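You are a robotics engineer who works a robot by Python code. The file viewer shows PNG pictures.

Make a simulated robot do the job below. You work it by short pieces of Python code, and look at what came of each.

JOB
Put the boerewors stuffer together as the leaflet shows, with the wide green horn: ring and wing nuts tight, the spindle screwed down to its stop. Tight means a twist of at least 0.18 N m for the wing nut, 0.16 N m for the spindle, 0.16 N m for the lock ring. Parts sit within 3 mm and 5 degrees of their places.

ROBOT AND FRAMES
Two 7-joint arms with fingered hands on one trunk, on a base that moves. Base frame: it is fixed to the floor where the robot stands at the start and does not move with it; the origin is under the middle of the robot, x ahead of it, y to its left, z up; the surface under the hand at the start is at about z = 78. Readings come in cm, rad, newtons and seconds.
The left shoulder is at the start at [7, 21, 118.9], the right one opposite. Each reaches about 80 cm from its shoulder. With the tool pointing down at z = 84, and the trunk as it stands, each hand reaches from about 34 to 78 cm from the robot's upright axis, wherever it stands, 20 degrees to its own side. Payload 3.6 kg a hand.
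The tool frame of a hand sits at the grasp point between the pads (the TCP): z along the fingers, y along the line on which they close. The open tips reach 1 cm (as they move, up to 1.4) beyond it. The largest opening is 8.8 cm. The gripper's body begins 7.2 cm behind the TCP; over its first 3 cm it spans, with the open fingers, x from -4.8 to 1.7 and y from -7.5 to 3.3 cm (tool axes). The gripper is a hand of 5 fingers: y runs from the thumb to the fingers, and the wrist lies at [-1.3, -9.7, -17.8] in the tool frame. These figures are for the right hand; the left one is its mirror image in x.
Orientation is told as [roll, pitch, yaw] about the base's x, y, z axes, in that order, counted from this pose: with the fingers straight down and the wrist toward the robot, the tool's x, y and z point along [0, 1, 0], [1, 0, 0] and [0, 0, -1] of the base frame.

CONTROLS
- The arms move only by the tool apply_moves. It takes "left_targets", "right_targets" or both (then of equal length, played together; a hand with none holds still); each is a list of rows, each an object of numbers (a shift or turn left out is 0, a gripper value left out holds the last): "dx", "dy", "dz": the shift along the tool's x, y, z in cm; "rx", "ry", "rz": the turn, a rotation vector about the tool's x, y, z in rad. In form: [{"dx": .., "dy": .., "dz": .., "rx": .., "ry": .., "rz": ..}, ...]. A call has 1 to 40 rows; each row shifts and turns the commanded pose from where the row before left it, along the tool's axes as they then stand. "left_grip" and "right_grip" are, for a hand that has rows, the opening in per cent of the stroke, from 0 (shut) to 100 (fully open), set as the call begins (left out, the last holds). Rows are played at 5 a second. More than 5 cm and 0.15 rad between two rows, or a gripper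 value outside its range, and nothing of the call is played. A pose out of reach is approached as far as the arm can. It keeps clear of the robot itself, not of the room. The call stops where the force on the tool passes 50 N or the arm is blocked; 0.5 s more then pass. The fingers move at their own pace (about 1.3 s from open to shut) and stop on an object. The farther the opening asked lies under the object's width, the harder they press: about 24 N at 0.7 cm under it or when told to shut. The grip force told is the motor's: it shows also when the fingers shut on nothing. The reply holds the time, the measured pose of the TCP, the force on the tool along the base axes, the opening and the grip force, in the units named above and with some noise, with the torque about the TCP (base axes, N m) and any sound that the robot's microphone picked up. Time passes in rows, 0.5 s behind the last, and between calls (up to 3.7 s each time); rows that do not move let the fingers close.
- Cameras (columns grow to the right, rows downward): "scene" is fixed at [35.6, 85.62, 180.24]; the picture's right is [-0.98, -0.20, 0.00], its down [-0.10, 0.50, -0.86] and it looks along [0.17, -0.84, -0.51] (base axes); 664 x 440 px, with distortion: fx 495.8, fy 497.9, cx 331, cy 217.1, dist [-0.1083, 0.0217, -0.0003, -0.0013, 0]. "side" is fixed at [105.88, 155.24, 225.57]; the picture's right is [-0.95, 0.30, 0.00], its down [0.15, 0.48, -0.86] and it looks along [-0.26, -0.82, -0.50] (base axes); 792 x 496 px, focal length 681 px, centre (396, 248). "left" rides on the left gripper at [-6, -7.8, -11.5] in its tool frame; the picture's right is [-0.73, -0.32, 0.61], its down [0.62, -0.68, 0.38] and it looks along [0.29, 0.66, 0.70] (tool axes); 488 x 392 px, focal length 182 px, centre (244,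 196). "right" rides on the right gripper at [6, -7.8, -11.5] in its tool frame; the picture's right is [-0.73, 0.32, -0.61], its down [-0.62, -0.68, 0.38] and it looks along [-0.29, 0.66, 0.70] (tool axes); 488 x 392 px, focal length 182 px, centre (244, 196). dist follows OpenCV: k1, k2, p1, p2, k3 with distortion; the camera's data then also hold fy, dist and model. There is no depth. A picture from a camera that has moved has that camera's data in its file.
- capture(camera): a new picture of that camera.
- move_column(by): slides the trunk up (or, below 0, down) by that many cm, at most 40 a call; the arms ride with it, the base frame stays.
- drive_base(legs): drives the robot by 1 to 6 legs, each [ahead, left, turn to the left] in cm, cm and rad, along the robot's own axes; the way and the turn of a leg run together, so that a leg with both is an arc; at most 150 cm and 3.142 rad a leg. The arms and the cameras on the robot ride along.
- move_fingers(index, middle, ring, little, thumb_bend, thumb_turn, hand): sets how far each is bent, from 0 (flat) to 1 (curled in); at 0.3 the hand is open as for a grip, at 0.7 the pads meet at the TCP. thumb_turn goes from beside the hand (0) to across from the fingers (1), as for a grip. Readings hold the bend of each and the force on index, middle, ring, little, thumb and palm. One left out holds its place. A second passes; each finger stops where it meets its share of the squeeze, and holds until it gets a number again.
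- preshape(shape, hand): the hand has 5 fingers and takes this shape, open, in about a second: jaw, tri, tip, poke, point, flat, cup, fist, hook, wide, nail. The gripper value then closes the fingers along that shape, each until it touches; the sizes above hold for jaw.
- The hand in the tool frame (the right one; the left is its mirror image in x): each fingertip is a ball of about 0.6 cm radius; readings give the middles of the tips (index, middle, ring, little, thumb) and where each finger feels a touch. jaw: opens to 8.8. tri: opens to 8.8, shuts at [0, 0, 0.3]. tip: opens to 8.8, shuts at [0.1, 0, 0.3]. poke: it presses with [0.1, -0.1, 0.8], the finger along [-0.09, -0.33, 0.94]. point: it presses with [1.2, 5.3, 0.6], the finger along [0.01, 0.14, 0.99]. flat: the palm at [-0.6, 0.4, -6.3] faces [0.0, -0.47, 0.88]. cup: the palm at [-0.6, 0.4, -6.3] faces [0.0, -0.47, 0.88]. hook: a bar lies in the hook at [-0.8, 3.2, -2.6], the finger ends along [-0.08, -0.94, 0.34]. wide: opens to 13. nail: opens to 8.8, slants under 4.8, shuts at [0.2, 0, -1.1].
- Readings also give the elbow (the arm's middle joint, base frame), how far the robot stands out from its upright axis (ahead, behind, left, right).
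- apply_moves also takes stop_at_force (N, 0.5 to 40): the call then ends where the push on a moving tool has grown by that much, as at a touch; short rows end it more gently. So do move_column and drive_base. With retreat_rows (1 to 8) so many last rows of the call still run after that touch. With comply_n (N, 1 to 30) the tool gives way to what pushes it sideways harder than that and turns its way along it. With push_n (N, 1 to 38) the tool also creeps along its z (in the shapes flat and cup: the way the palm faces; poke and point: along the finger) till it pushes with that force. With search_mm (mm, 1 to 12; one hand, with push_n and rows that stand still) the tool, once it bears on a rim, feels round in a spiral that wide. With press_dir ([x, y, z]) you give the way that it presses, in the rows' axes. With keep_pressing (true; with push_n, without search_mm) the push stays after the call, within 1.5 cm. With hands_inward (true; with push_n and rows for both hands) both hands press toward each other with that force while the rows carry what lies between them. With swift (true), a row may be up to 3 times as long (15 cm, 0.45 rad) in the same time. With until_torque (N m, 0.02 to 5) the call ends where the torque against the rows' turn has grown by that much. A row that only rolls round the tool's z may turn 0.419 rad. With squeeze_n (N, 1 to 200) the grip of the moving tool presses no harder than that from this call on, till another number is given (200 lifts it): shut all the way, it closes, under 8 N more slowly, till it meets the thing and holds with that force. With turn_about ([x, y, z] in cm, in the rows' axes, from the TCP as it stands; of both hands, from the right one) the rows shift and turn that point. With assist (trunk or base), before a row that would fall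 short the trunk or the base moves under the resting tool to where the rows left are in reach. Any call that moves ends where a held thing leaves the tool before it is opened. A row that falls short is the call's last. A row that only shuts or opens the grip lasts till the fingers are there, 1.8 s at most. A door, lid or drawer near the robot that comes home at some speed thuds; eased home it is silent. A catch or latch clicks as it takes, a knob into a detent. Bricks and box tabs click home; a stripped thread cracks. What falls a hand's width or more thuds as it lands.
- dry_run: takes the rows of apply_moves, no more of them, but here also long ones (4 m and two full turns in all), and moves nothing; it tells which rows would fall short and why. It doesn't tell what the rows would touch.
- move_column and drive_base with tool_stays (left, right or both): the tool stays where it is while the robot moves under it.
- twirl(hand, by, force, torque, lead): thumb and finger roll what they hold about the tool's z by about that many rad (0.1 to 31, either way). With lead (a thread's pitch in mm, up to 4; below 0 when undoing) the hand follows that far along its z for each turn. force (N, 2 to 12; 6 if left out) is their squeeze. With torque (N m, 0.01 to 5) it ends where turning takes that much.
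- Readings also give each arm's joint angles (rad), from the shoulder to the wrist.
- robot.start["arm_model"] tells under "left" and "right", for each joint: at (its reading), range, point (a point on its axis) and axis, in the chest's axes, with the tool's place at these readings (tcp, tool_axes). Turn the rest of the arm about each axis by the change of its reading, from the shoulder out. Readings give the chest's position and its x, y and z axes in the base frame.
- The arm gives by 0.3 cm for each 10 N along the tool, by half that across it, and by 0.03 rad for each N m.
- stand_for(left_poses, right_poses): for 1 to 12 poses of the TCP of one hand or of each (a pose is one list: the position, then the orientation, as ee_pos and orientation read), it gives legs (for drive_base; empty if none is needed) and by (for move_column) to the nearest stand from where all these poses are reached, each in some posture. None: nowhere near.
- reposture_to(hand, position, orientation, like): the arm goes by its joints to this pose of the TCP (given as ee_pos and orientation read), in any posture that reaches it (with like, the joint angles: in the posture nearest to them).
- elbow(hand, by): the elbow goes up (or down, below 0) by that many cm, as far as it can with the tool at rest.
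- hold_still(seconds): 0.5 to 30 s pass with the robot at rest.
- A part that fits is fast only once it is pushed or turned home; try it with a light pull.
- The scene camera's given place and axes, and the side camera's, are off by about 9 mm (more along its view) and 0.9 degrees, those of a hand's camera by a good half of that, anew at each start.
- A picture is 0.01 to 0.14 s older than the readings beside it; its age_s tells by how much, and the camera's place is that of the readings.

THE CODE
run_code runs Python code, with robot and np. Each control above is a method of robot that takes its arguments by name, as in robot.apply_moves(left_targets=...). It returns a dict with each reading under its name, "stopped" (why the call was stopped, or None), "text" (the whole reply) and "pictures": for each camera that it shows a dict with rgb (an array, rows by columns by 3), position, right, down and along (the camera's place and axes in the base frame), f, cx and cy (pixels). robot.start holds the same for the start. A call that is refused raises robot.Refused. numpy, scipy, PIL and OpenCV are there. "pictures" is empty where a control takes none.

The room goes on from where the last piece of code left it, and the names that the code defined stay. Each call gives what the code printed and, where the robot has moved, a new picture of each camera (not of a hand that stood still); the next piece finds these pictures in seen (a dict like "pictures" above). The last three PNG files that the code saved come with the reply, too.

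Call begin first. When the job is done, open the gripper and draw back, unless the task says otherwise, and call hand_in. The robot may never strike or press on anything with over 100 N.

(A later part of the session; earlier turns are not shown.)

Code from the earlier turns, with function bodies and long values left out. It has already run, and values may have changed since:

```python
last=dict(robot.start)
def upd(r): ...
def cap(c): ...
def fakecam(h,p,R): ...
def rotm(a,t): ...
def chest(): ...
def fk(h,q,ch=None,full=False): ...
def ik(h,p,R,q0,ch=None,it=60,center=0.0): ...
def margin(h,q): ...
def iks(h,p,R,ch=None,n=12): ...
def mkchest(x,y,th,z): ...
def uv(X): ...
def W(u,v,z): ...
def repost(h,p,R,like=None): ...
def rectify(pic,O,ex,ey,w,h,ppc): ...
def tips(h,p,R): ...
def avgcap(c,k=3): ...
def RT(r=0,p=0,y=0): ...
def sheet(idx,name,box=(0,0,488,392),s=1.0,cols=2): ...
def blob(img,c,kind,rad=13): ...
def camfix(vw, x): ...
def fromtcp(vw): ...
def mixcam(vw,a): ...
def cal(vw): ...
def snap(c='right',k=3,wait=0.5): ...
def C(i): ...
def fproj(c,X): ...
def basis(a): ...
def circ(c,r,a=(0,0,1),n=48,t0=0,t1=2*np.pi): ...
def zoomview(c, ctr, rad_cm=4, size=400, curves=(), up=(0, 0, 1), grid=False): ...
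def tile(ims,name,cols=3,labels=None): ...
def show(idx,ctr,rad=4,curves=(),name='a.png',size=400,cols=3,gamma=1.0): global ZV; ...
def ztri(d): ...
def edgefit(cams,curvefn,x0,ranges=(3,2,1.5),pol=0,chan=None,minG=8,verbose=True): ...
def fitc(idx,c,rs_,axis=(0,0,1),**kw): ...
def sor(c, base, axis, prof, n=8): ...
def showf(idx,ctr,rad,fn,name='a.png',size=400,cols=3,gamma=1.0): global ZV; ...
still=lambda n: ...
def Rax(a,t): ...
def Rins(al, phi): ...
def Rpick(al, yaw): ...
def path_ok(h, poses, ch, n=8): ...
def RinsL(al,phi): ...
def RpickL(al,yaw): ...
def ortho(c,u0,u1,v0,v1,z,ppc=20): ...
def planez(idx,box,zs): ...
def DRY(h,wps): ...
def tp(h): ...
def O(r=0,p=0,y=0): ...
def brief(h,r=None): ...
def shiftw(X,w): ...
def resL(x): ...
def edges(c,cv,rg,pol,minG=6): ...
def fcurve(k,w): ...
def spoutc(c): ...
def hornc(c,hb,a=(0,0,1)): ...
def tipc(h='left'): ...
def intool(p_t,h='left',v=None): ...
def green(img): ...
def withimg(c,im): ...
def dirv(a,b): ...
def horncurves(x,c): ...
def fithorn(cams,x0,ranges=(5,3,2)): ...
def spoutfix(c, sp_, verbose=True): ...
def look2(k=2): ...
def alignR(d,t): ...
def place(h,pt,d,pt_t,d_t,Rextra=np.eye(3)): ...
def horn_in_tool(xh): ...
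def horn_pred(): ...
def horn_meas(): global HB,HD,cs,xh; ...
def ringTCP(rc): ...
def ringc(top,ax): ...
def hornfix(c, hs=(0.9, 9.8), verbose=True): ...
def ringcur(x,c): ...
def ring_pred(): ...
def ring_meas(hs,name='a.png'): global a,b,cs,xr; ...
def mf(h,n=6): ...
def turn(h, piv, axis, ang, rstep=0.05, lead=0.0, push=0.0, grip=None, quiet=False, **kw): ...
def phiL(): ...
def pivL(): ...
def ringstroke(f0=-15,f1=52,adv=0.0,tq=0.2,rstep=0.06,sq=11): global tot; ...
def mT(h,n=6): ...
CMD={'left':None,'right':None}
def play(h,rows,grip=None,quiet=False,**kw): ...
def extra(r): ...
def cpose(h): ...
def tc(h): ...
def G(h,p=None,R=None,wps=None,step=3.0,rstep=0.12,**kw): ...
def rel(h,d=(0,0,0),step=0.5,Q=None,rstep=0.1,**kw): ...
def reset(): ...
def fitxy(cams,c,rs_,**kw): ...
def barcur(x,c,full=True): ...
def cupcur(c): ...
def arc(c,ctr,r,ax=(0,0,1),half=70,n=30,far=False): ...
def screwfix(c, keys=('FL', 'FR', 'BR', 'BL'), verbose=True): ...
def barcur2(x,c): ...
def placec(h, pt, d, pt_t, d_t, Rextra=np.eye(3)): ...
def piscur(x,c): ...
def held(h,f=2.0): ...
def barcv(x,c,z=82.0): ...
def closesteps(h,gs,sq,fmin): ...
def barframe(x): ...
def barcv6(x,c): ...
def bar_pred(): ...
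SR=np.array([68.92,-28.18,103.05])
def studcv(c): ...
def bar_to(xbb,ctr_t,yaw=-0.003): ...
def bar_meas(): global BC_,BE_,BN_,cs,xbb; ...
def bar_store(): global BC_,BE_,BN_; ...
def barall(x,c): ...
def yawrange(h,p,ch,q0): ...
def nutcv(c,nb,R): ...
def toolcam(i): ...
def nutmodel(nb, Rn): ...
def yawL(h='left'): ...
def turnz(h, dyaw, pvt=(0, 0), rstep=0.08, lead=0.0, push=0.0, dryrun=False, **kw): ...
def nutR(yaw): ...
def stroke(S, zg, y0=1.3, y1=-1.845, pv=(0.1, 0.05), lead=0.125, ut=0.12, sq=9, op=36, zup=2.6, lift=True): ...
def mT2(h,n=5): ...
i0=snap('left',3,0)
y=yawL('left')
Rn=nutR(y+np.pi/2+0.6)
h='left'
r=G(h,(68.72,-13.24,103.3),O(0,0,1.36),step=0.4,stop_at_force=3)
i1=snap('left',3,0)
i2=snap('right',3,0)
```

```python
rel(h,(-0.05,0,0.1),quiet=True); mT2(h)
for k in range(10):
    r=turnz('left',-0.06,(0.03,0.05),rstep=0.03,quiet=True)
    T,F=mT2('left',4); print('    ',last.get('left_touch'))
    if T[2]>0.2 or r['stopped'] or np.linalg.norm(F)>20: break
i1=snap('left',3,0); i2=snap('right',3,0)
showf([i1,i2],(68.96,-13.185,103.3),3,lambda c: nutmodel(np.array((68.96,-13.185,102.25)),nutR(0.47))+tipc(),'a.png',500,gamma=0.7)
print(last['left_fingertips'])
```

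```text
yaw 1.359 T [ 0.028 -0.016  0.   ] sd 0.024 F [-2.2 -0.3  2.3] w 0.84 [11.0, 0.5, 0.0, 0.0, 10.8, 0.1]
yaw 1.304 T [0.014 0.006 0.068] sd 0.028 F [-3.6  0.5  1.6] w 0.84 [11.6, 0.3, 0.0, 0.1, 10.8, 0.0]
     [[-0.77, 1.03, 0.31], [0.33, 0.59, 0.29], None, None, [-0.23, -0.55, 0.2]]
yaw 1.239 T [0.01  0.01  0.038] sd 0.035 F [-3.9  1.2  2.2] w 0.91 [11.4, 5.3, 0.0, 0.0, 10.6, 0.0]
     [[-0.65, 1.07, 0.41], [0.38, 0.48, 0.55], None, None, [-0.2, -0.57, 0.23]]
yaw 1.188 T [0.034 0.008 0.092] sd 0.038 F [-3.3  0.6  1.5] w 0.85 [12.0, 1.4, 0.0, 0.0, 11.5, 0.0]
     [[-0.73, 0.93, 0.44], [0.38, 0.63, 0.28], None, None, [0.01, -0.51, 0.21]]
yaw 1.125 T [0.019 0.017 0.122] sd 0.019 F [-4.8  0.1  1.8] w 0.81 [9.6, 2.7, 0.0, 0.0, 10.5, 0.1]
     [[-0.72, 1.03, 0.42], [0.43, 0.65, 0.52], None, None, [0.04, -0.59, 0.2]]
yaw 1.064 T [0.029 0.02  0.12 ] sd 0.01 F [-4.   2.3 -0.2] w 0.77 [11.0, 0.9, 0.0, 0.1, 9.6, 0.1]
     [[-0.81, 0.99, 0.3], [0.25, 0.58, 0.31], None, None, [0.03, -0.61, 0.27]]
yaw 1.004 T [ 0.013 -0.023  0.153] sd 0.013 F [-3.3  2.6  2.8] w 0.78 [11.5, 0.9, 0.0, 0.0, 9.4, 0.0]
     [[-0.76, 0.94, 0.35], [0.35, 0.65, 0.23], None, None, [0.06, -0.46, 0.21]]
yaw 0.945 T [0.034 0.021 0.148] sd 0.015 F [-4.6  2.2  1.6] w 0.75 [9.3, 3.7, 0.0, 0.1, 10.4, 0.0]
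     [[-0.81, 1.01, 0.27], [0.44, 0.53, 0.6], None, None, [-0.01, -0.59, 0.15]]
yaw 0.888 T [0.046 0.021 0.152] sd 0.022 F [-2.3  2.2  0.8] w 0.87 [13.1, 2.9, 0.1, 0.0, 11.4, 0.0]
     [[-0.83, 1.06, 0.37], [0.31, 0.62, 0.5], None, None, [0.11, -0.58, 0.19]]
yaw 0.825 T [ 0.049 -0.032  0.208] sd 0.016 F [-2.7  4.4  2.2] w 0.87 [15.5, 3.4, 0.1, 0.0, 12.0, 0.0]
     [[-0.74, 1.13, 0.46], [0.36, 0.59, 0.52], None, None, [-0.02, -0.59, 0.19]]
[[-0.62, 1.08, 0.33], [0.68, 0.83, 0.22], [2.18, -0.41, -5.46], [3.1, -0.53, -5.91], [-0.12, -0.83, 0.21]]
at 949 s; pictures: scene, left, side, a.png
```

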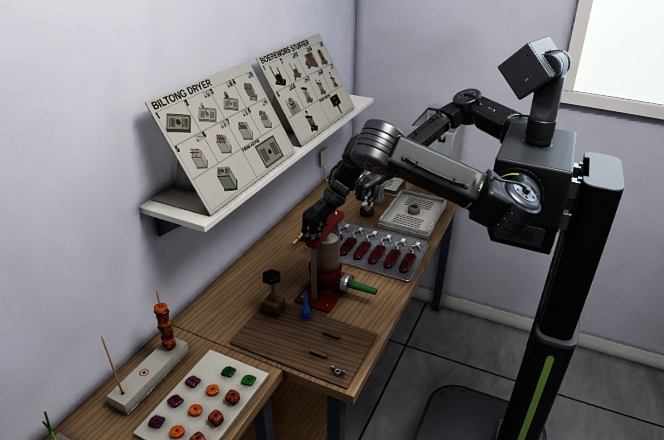

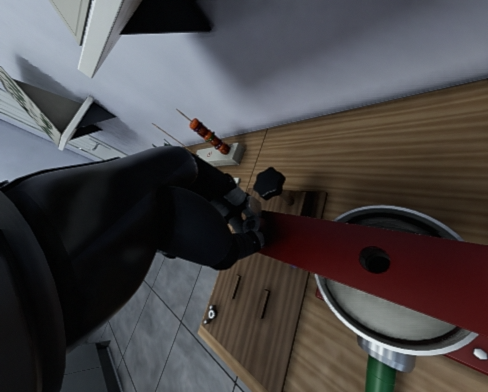

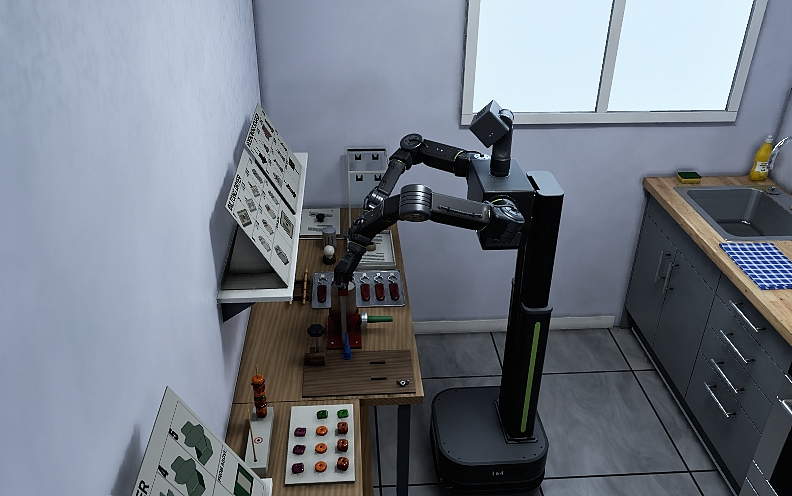

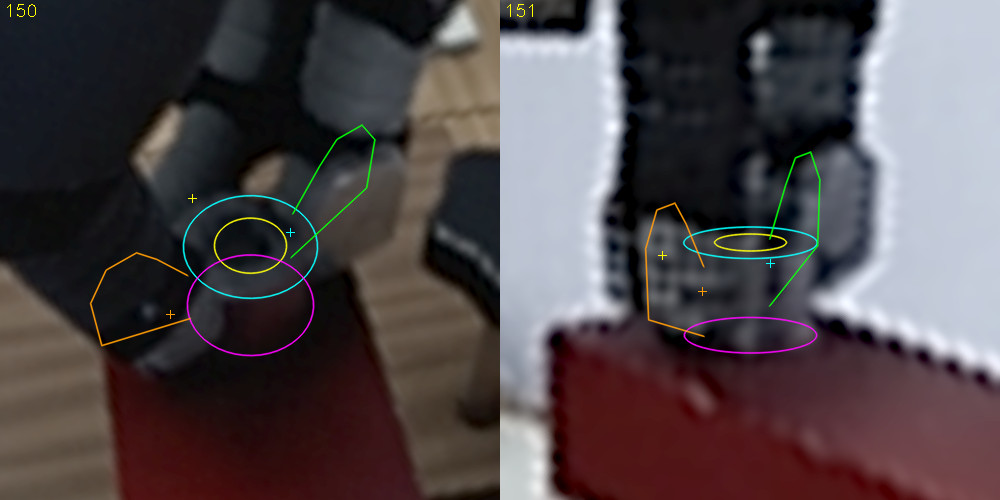

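```python
for k in range(10):
    r=turnz('left',-0.05,(0.03,0.05),rstep=0.025,quiet=True)
    T,F=mT2('left',5); print('    ',last.get('left_touch')); extra(r)
    if T[2]>0.265 or r['stopped'] or np.linalg.norm(F)>20: break
i1=snap('left',3,0); i2=snap('right',3,0)
showf([i1,i2],(68.96,-13.185,103.3),3,lambda c: nutmodel(np.array((68.96,-13.185,102.25)),nutR(yawL('left')-0.85))+tipc(),'a.png',500,gamma=0.7)
print(last['left_fingertips'])
```

```text
yaw 0.777 T [0.02  0.001 0.198] sd 0.021 F [-1.8  3.7 -0. ] w 0.83 [11.5, 1.5, 0.0, 0.0, 9.3, 0.0]
     [[-0.75, 1.14, 0.41], [0.44, 0.69, 0.33], None, None, [0.22, -0.62, 0.18]]
yaw 0.723 T [0.056 0.026 0.178] sd 0.02 F [-3.2  4.8  2.4] w 0.82 [9.7, 4.7, 0.0, 0.0, 10.0, 0.0]
     [[-0.64, 1.0, 0.32], [0.42, 0.64, 0.72], None, None, [0.11, -0.64, 0.34]]
yaw 0.678 T [0.045 0.011 0.192] sd 0.03 F [-3.3  4.1  0. ] w 0.83 [12.0, 4.2, 0.1, 0.0, 11.5, 0.0]
     [[-0.83, 1.01, 0.31], [0.38, 0.58, 0.58], None, None, [0.07, -0.6, 0.17]]
yaw 0.629 T [0.055 0.009 0.238] sd 0.015 F [-3.8  5.7  2.1] w 0.83 [14.3, 4.0, 0.1, 0.0, 12.1, 0.0]
     [[-0.78, 0.99, 0.41], [0.37, 0.47, 0.61], None, None, [-0.02, -0.6, 0.15]]
yaw 0.578 T [ 0.042 -0.019  0.24 ] sd 0.04 F [-2.4  4.5  2.1] w 0.78 [13.7, 1.7, 0.0, 0.0, 10.8, 0.1]
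     [[-0.66, 1.06, 0.35], [0.36, 0.64, 0.33], None, None, [0.12, -0.68, 0.18]]
yaw 0.531 T [0.05  0.004 0.234] sd 0.032 F [-2.3  5.2  0.2] w 0.86 [12.8, 4.1, 0.1, 0.1, 12.2, 0.0]
     [[-0.73, 1.16, 0.26], [0.42, 0.56, 0.63], None, None, [0.12, -0.67, 0.17]]
yaw 0.483 T [ 0.067 -0.005  0.282] sd 0.021 F [-3.4  6.4  2.2] w 0.85 [14.2, 4.3, 0.1, 0.1, 13.0, 0.1]
     [[-0.73, 1.12, 0.28], [0.37, 0.6, 0.56], None, None, [0.09, -0.59, 0.2]]
[[-0.7, 0.96, 0.27], [0.93, 0.87, 0.32], [2.18, -0.41, -5.46], [3.1, -0.53, -5.91], [-0.07, -0.76, 0.24]]
at 973 s; pictures: scene, left, side, a.png
```

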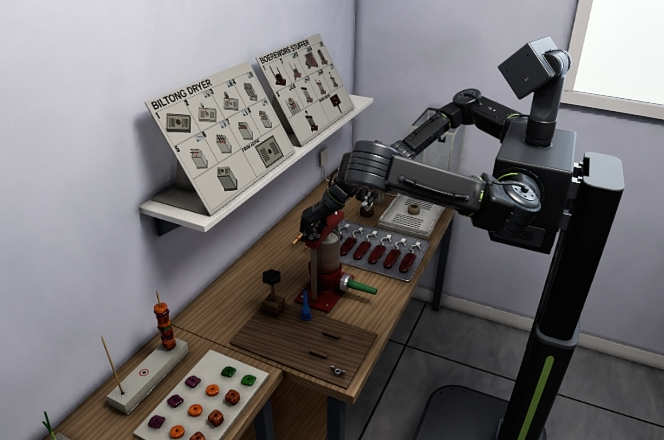

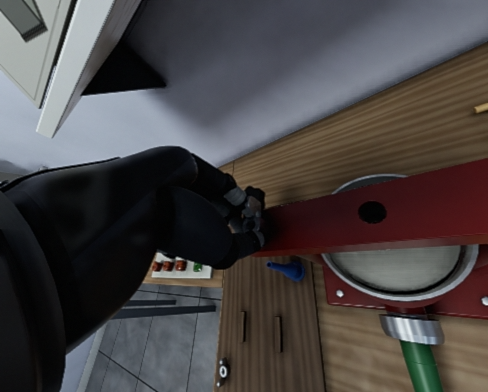

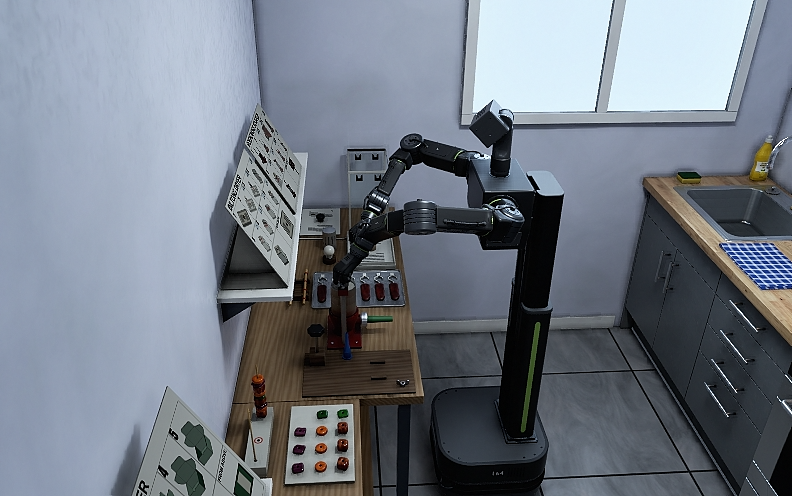

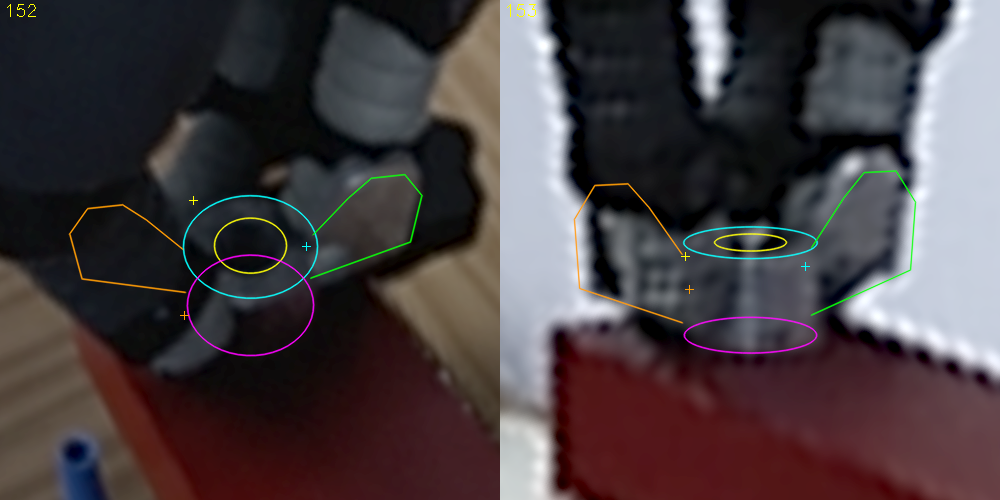

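```python
r=play('left',still(3),grip=18,squeeze_n=9,quiet=True)
r=rel('left',(0,0,0.15),quiet=True)
r=play('left',still(4),grip=36)
r=rel('left',(0,0,3.5),step=0.6,stop_at_force=4)
i1=snap('left',3,0.5); i2=snap('right',3,0)
showf([i1,i2],(68.96,-13.185,103.3),3,lambda c: nutmodel(np.array((68.96,-13.185,102.22)),nutR(-0.35)),'a.png',500,gamma=0.7)
print(last['text'])
```

```text
left t 977.3 uvz [ 68.47 -13.23 103.52] ori [-0.001  0.003  0.471] F [0.  0.7 0.5] T [ 0.02  0.04 -0.01] w 3.41 gf 0.0 ff [0.2, 0.1, 0.1, 0.1, 0.1, 0.0] q [ 1.9  0.4 -2.3  1.8  1.1 -1.1  2. ]  
left t 979.2 uvz [ 68.41 -13.24 106.88] ori [-0.001  0.004  0.471] F [-0.1 -0.6  0.9] T [-0.01 -0.    0.  ] w 3.4 gf 0.1 ff [0.1, 0.1, 0.0, 0.0, 0.0, 0.0] q [ 2.   0.5 -2.2  1.8  1.2 -1.2  1.9]  
taken
at 980 s; pictures: scene, left, side, a.png
```

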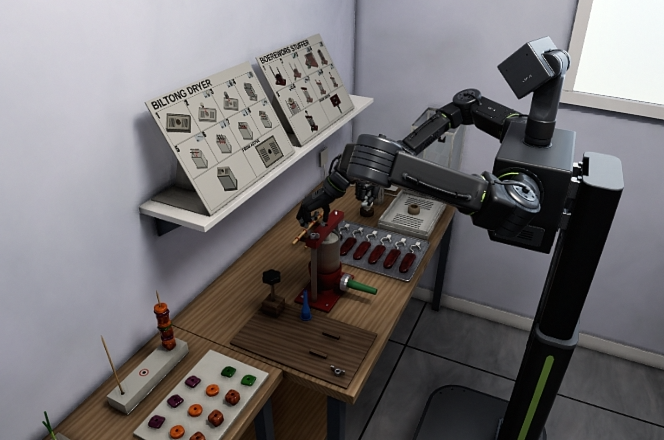

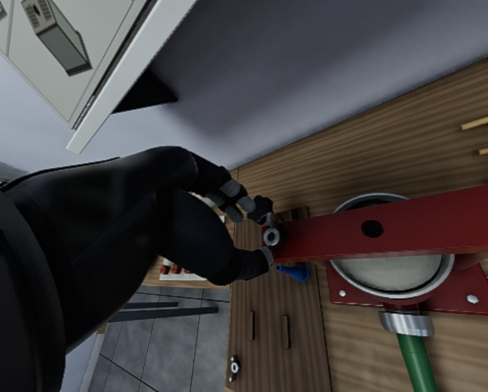

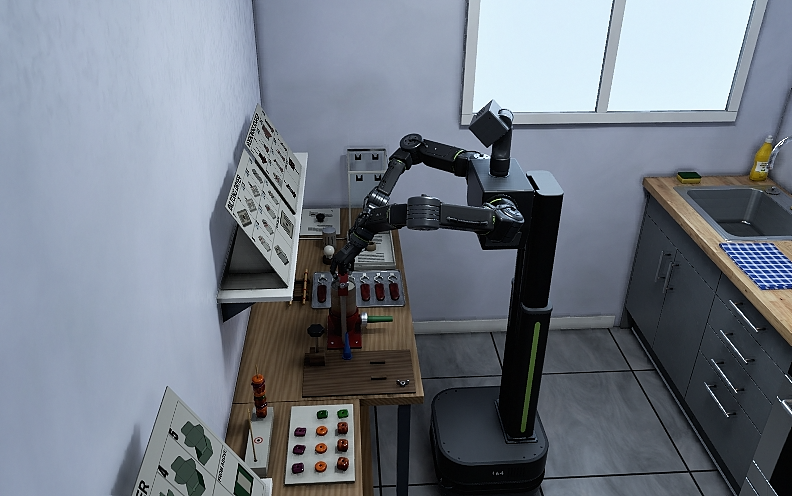

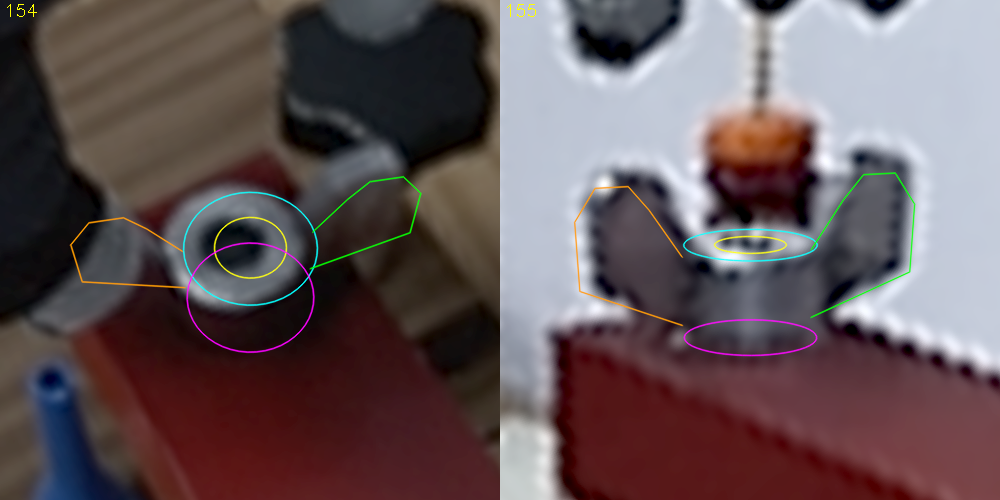

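```python
CMD['left']=None
G('left',(64,-10,112),O(0,0,0.4))
r=upd(robot.drive_base(legs=[[0,-11,0]])); reset()
print([l for l in r['text'].split('\n') if not l.startswith(('left_','right_'))])
brief('left'); brief('right')
G('right',(62.8,-49.5,102.7),O(0,-0.3,0.95))
i1=snap('left',3,0.5); i2=snap('right',3,0)
showf([i1,i2],(68.92,-28.18,103.0),4,lambda c: sor(c,SR,(0,0,1),[(-0.85,0.4),(0,0.4)])+[circ(SR,0.32)],'a.png',500,gamma=0.7)
```

```text
left t 981.1 uvz [ 64.03 -10.13 112.04] ori [-0.001 -0.004  0.4  ] F [ 1.  -0.2  0. ] T [-0.    0.01  0.01] w 3.4 gf 0.1 ff [0.1, 0.0, 0.1, 0.0, 0.0, 0.0] q [ 2.2  0.7 -2.2  2.   1.2 -1.2  1.8]  
['clock: 982.8', 'trunk travel left (down, up): [-81.1, 12.9]', 'robot x, y, heading: [2.23, -40.38, -0.238]', 'stands out: [57.7, 26.7, 45.3, 50.2]', 'chest position: [2.18, -40.36, 127.49]', 'chest axes: [[0.9726, -0.2326, -0.003], [0.2326, 0.9726, 0.0019], [0.0025, -0.0025, 1.0]]']
left t 982.8 uvz [ 64.04 -21.53 112.1 ] ori [ 0.004 -0.005  0.396] F [-0.3 -0.3  0.4] T [ 0.   -0.01 -0.04] w 3.4 gf 0.1 ff [0.1, 0.0, 0.0, 0.0, 0.0, 0.1] q [ 2.2  0.7 -2.2  2.   1.2 -1.2  1.8]  
right t 982.8 uvz [ 62.88 -46.21 102.73] ori [ 0.002 -0.303  0.948] F [-0.1 -0.2  0.1] T [ 0.03 -0.    0.01] w 0.0 gf 0.0 ff [0.0, 0.0, 0.1, 0.0, 0.1, 0.0] q [ 1.6  0.9 -2.   1.9  1.  -0.3  0.5]  
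right t 984.5 uvz [ 62.87 -49.25 102.57] ori [ 0.001 -0.3    0.95 ] F [ 0.  -0.6  1.3] T [-0.01  0.03  0.03] w 0.0 gf 0.1 ff [0.1, 0.0, 0.0, 0.0, 0.1, 0.0] q [ 1.8  0.9 -2.2  2.   1.3 -0.2  0.3]
at 985 s; pictures: scene, right, left, side, a.png
```

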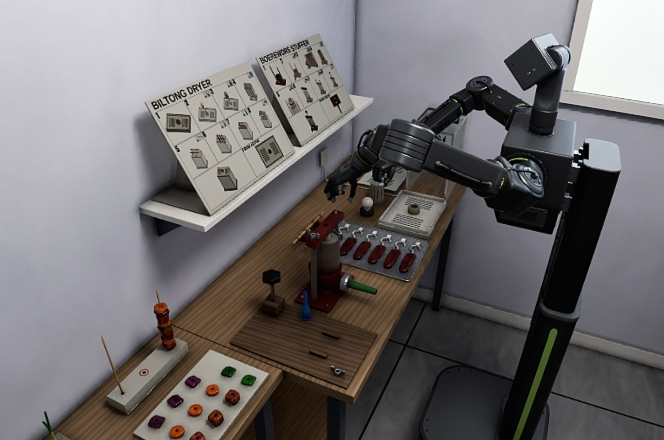

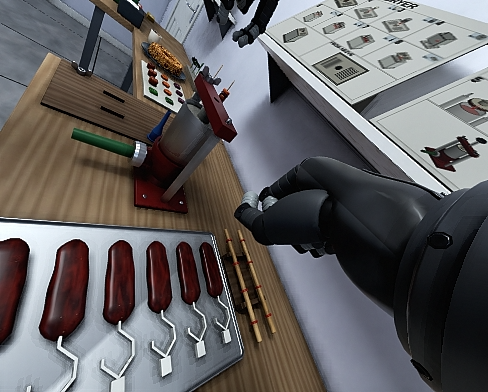

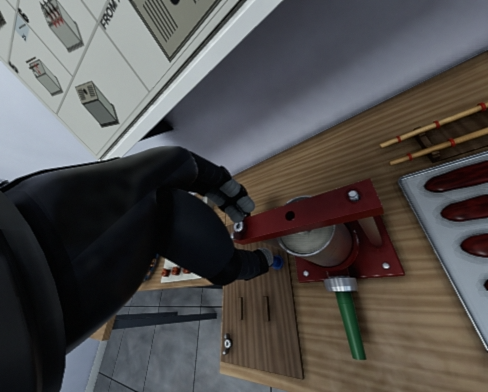

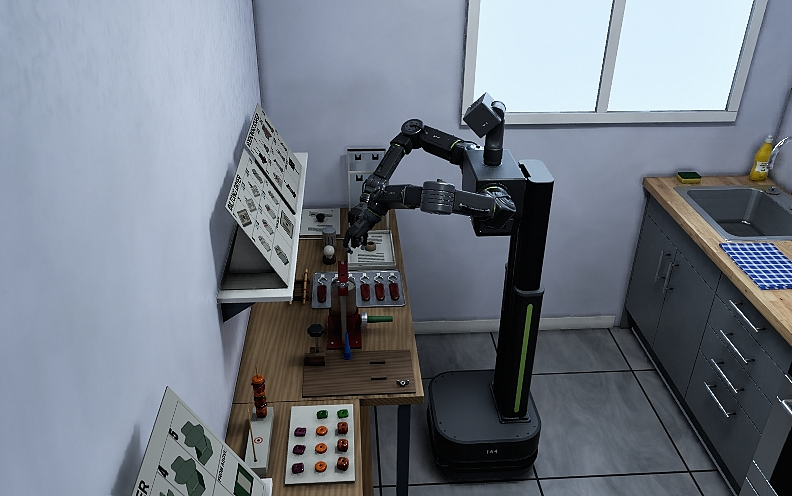

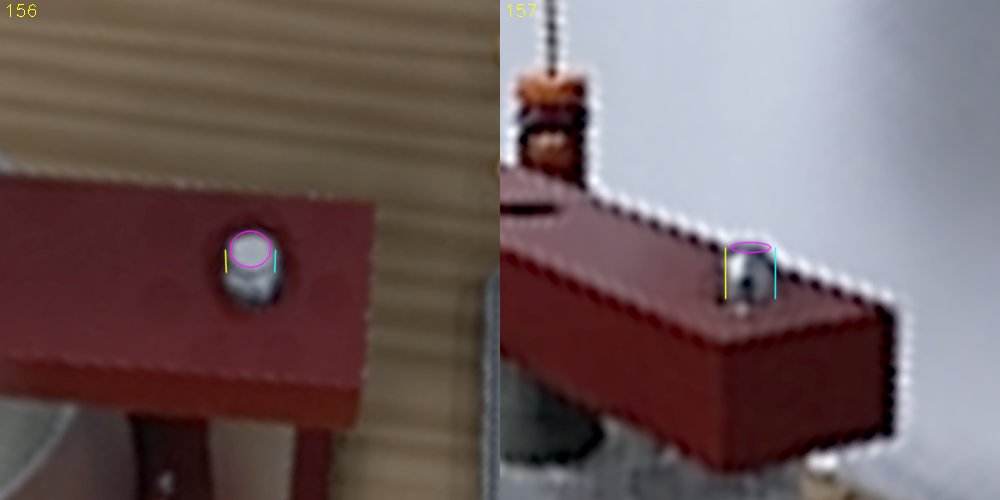

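```python
wps=[((55,0,110),O(0,0,0.9)),((50.6,9.3,98),O(0,0,1.5)),((50.6,9.3,86),O(0,0,1.57))]
DRY('left',wps)
G('left',wps=wps,grip=36)
i1=snap('left',3,0.5)
showf([i1,156],(50.6,9.29,79.8),4,lambda c: nutmodel(np.array((50.6,9.29,78.87)),nutR(0.0)),'a.png',500,gamma=0.7)
```

```text
12 rows: ['left hand would fall short: row 5, 6, 7, 8 (row 5: joint 3, 6 at its end (1 is at the shoulder); short by 3.1 cm and 0.07 rad; another posture of the arm reaches the last pose; with assist the robot looks for a place from which the rows are in reach)']
left t 987.6 uvz [ 56.49  -3.49 110.53] ori [-0.002  0.004  0.817] F [ 0.3  0.2 -0.2] T [-0.02 -0.   -0.03] w 3.4 gf 0.0 ff [0.0, 0.0, 0.0, 0.1, 0.0, 0.0] q [ 2.5  1.2 -2.5  2.2  1.1 -1.4  1.8]  
   > left hand out of reach, approached as far as the arm can: row 7 (row 7: joint 3, 6 at its end (1 is at the shoulder); short by 1.0 cm and 0.017 rad)
at 988 s; pictures: scene, left, side, a.png
```

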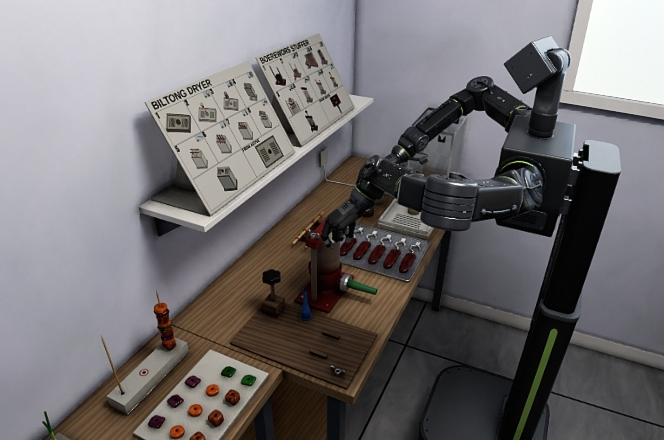

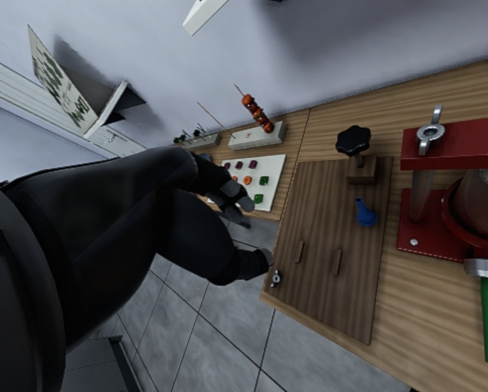

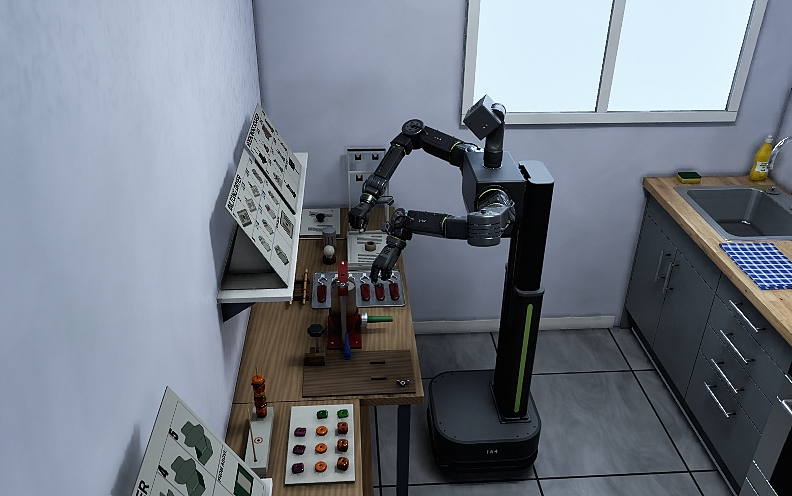

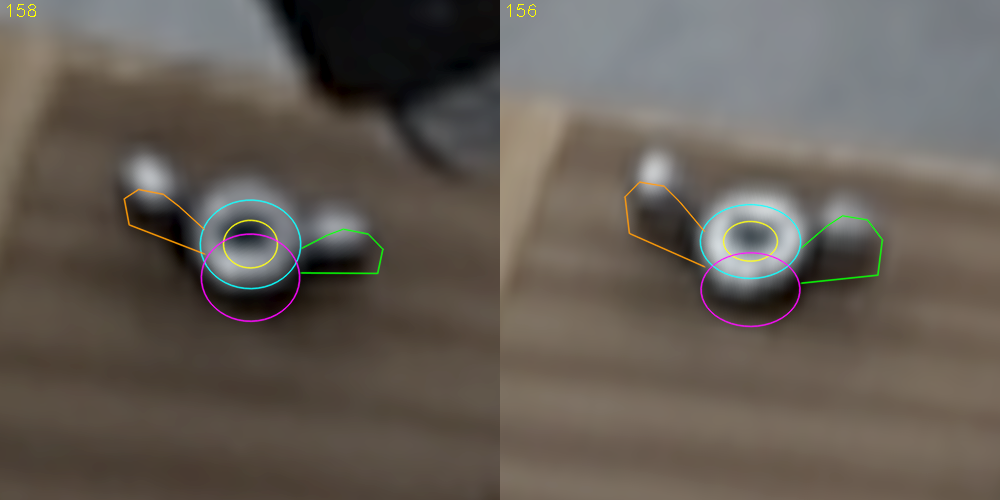

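```python
CMD['left']=None
wps=[((56,4,103),O(0,0,0.7)),((52,9.3,94),O(0,0,0.9)),((50.6,9.3,86),O(0,0,1.53))]
r=DRY('left',wps)
```

```text
11 rows: ['every row is in reach']
at 988 s; pictures: scene, side
```

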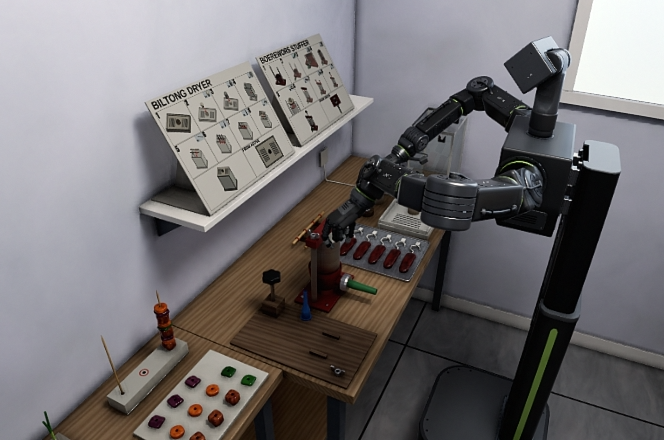

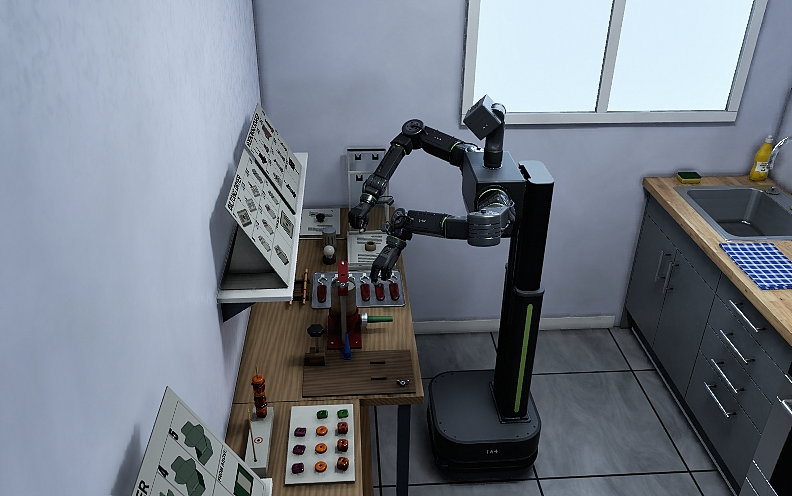

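```python
G('left',wps=wps,grip=36)
i1=snap('left',3,0.5)
G('left',(50.6,9.3,83),O(0,0,1.53))
i2=snap('left',3,0.5)
showf([i1,i2],(50.6,9.29,79.8),3,lambda c: nutmodel(np.array((50.6,9.29,78.87)),nutR(-0.05))+tipc(),'a.png',600,gamma=0.7)
for i in (i1,i2):
    print(fitxy([C(i)],np.array([50.6,9.29,80.02]),[0.43]))
```

```text
left t 991.4 uvz [50.67  9.46 85.95] ori [0.001 0.002 1.531] F [-0.  -0.8  0.1] T [ 0.01 -0.03  0.01] w 3.4 gf 0.1 ff [0.0, 0.0, 0.0, 0.0, 0.1, 0.0] q [ 1.7  1.2 -2.4  1.8  0.8 -1.3  2.5]  
left t 992.6 uvz [50.77  9.54 82.83] ori [ 0.002 -0.001  1.531] F [-0.7  0.  -0.7] T [ 0.02 -0.01  0.02] w 3.4 gf 0.0 ff [0.1, 0.1, 0.0, 0.0, 0.0, 0.0] q [ 1.6  1.2 -2.4  1.8  0.8 -1.2  2.5]  
  fit [50.593  9.224] n 30 mad px 0.58
[50.593  9.224]
  fit [50.484  9.168] n 28 mad px 0.28
[50.484  9.168]
at 993 s; pictures: scene, left, side, a.png
```

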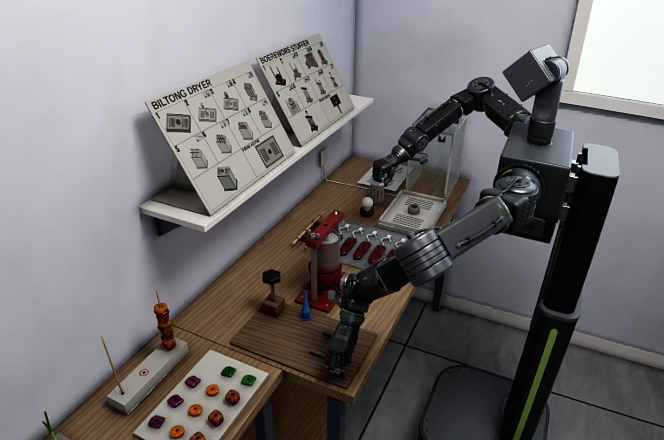

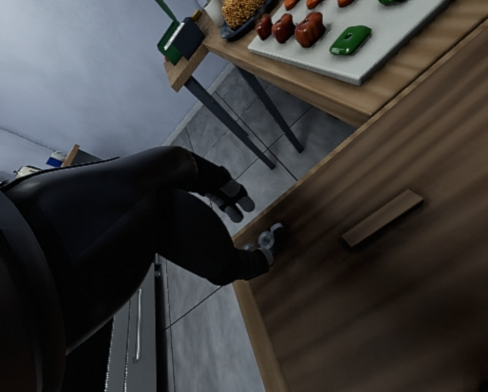

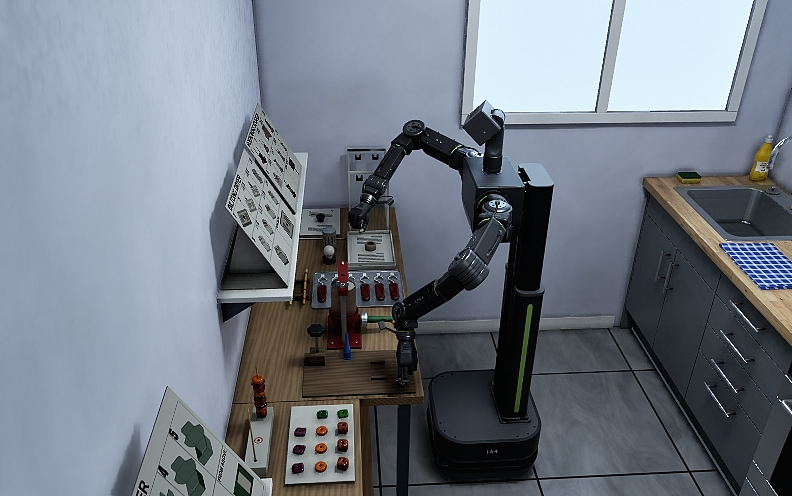

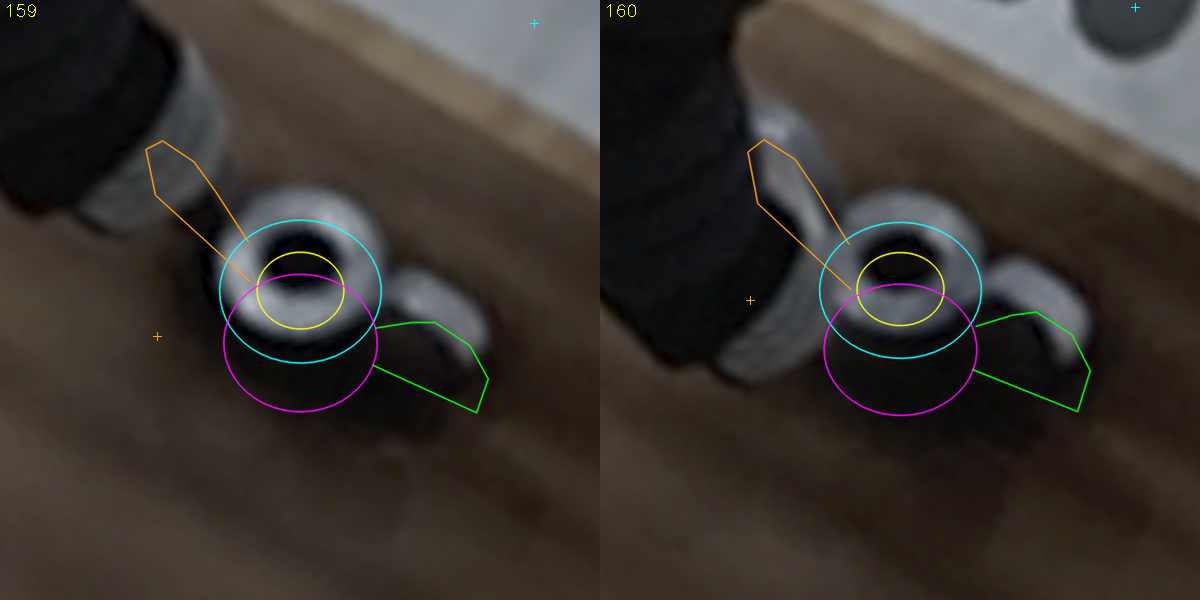

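```python
for i in (i1,i2):
    x=fitxy([C(i)],np.array([50.38,9.57,80.02]),[0.43,0.8])
pn=np.array([x[0],x[1],80.02])
p,R=tp('left'); want=pn-R@np.array([0.08,0.1,0])
d=want-p; d[2]=0; print(d)
rel('left',d,quiet=True)
r=rel('left',(0,0,-1.9),step=0.5,stop_at_force=2.5)
i1=snap('left',3,0.5)
showf([i1],pn,3,lambda c: nutmodel(pn-[0,0,1.15],nutR(0.0))+tipc(),'a.png',600,gamma=0.7)
```

```text
fit [50.412  9.563] n 96 mad px 0.22
  fit [50.415  9.567] n 91 mad px 0.25
[-0.257 -0.001  0.   ]
left t 995.4 uvz [50.56  9.28 80.86] ori [0.    0.001 1.531] F [0.6 0.  0. ] T [ 0.02 -0.01  0.  ] w 3.4 gf 0.0 ff [0.0, 0.0, 0.0, 0.0, 0.0, 0.0] q [ 1.4  1.2 -2.2  1.7  0.8 -1.2  2.5]
at 996 s; pictures: scene, left, side, a.png
```

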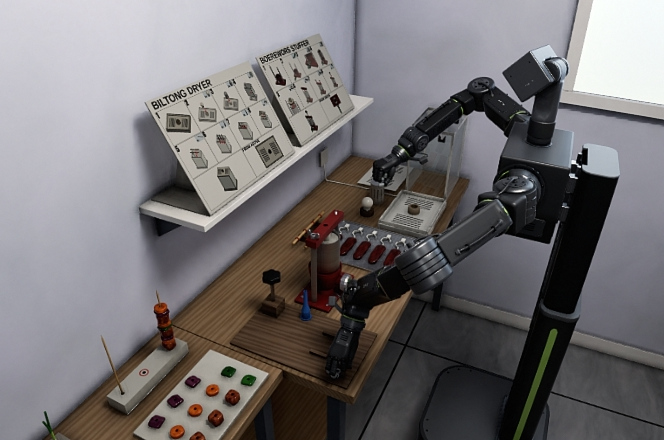

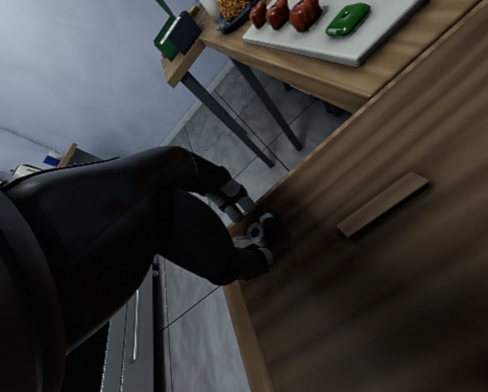

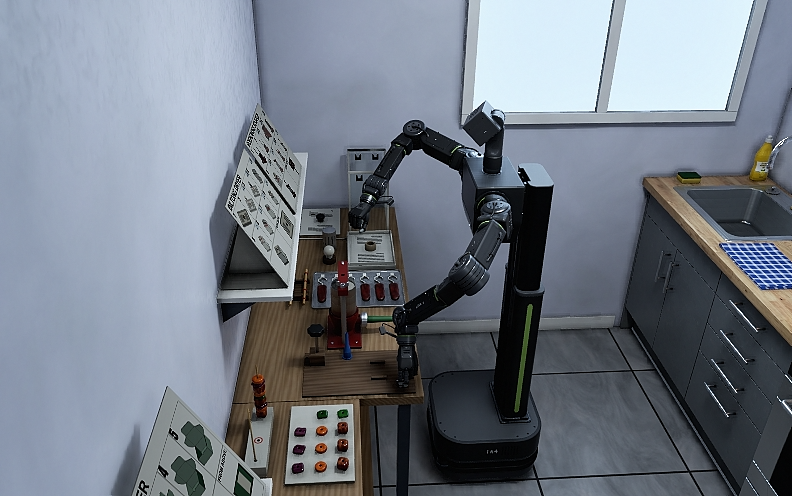

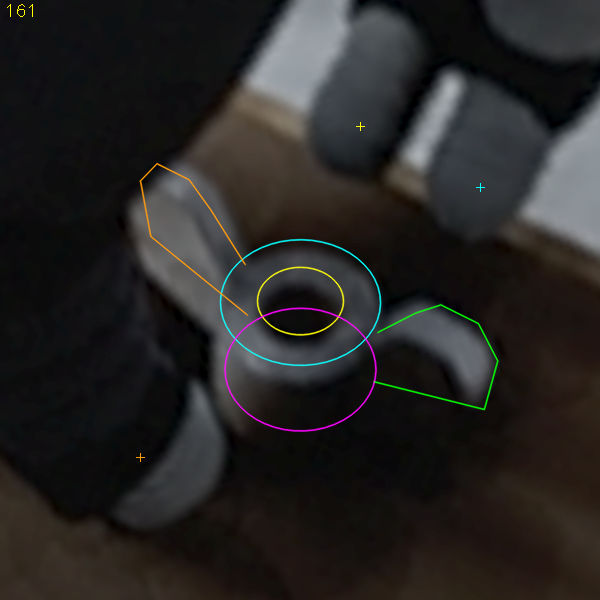

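```python
r=rel('left',(0,0,-1.5),step=0.2,stop_at_force=2.5)
zt=tp('left')[0][2]
r=rel('left',(0,0,0.17),quiet=True); mf('left',4)
i1=snap('left',3,0.3)
zb=zt-0.92
x=fitxy([C(i1)],np.array([pn[0],pn[1],zb+1.15]),[0.43,0.8]); pn=np.array([x[0],x[1],zb+1.15])
p,R=tp('left'); print('board',zb,'nut in tool',R.T@(pn-p))
showf([i1],pn,3,lambda c: nutmodel(pn-[0,0,1.15],nutR(0.0))+tipc(),'a.png',600,gamma=0.7)
```

```text
left t 998.1 uvz [50.47  9.52 79.73] ori [0.    0.001 1.531] F [0.4 0.3 0.3] T [-0.03  0.05  0.  ] w 2.49 gf 9.1 ff [0.1, 0.0, 0.1, 0.1, 0.1, 0.0] q [ 1.4  1.2 -2.2  1.7  0.8 -1.2  2.5] STOP stopped in row 8 (left hand): the force on the tool changed by as much as was asked; the commanded pose now lies on the row's line, as far along as the tool got
   mean F [ 0.14 -0.09 -0.1 ] uvz [50.5   9.47 79.87] T [ 0.02  0.   -0.01]
Traceback (most recent call last):
  File "code113", line 4, in <module>
    i1=snap('left',3,0.3)
  File "code21", line 20, in snap
    if wait: upd(robot.hold_still(seconds=wait))
                 ~~~~~~~~~~~~~~~~^^^^^^^^^^^^^^
Refused: 0.3 is not a number from 0.5 to 30
at 1000 s; pictures: scene, left, side
```

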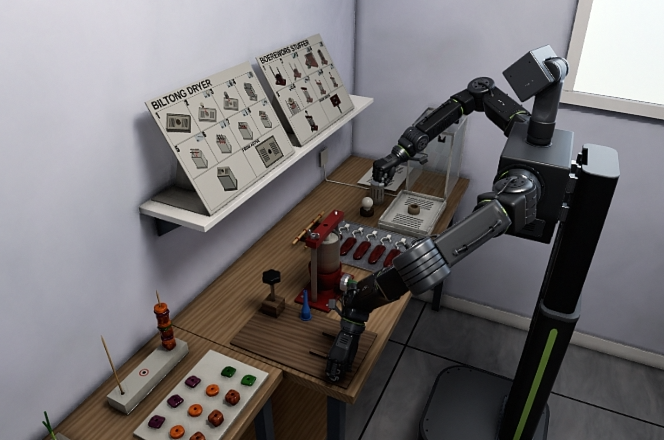

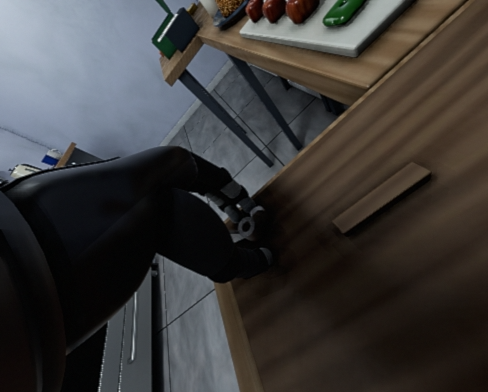

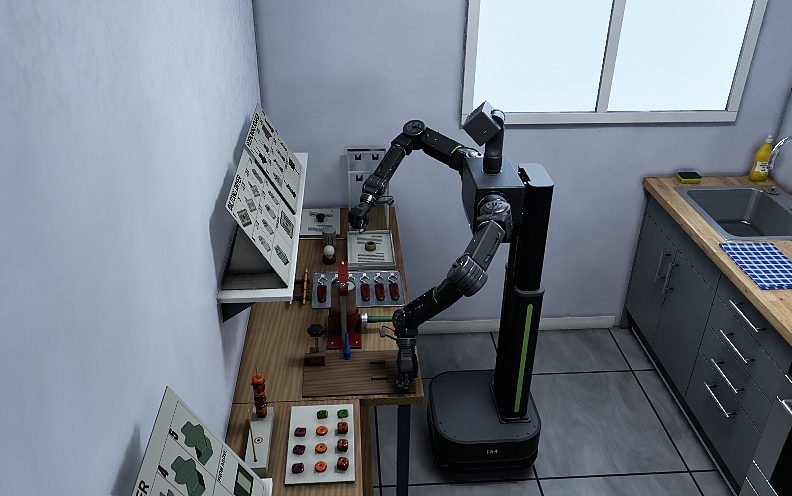

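```python
i1=snap('left',3,0.5); brief('left'); print(last['left_fingertips'])
zb=zt-0.88
x=fitxy([C(i1)],np.array([pn[0],pn[1],zb+1.15]),[0.43,0.8]); pn=np.array([x[0],x[1],zb+1.15])
p,R=tp('left'); print('board',zb,'nut in tool',R.T@(pn-p))
showf([i1],pn,3,lambda c: nutmodel(pn-[0,0,1.15],nutR(0.0))+tipc(),'a.png',600,gamma=0.7)
```

```text
left t 1000.6 uvz [50.5   9.47 79.87] ori [0.    0.001 1.531] F [-0.3 -0.8  0.3] T [ 0.01  0.   -0.03] w 3.1 gf 0.1 ff [0.0, 0.0, 0.0, 0.1, 0.0, 0.0] q [ 1.4  1.2 -2.2  1.7  0.8 -1.2  2.5]  
[[-0.72, 2.23, 0.38], [0.87, 2.11, 0.31], [2.07, -0.54, -4.72], [3.17, -0.65, -5.19], [0.0, -2.1, 0.31]]
  fit [50.463  9.821] n 91 mad px 0.25
board 78.85000000000001 nut in tool [ 0.052  0.351 -0.13 ]
at 1001 s; pictures: scene, side, a.png
```

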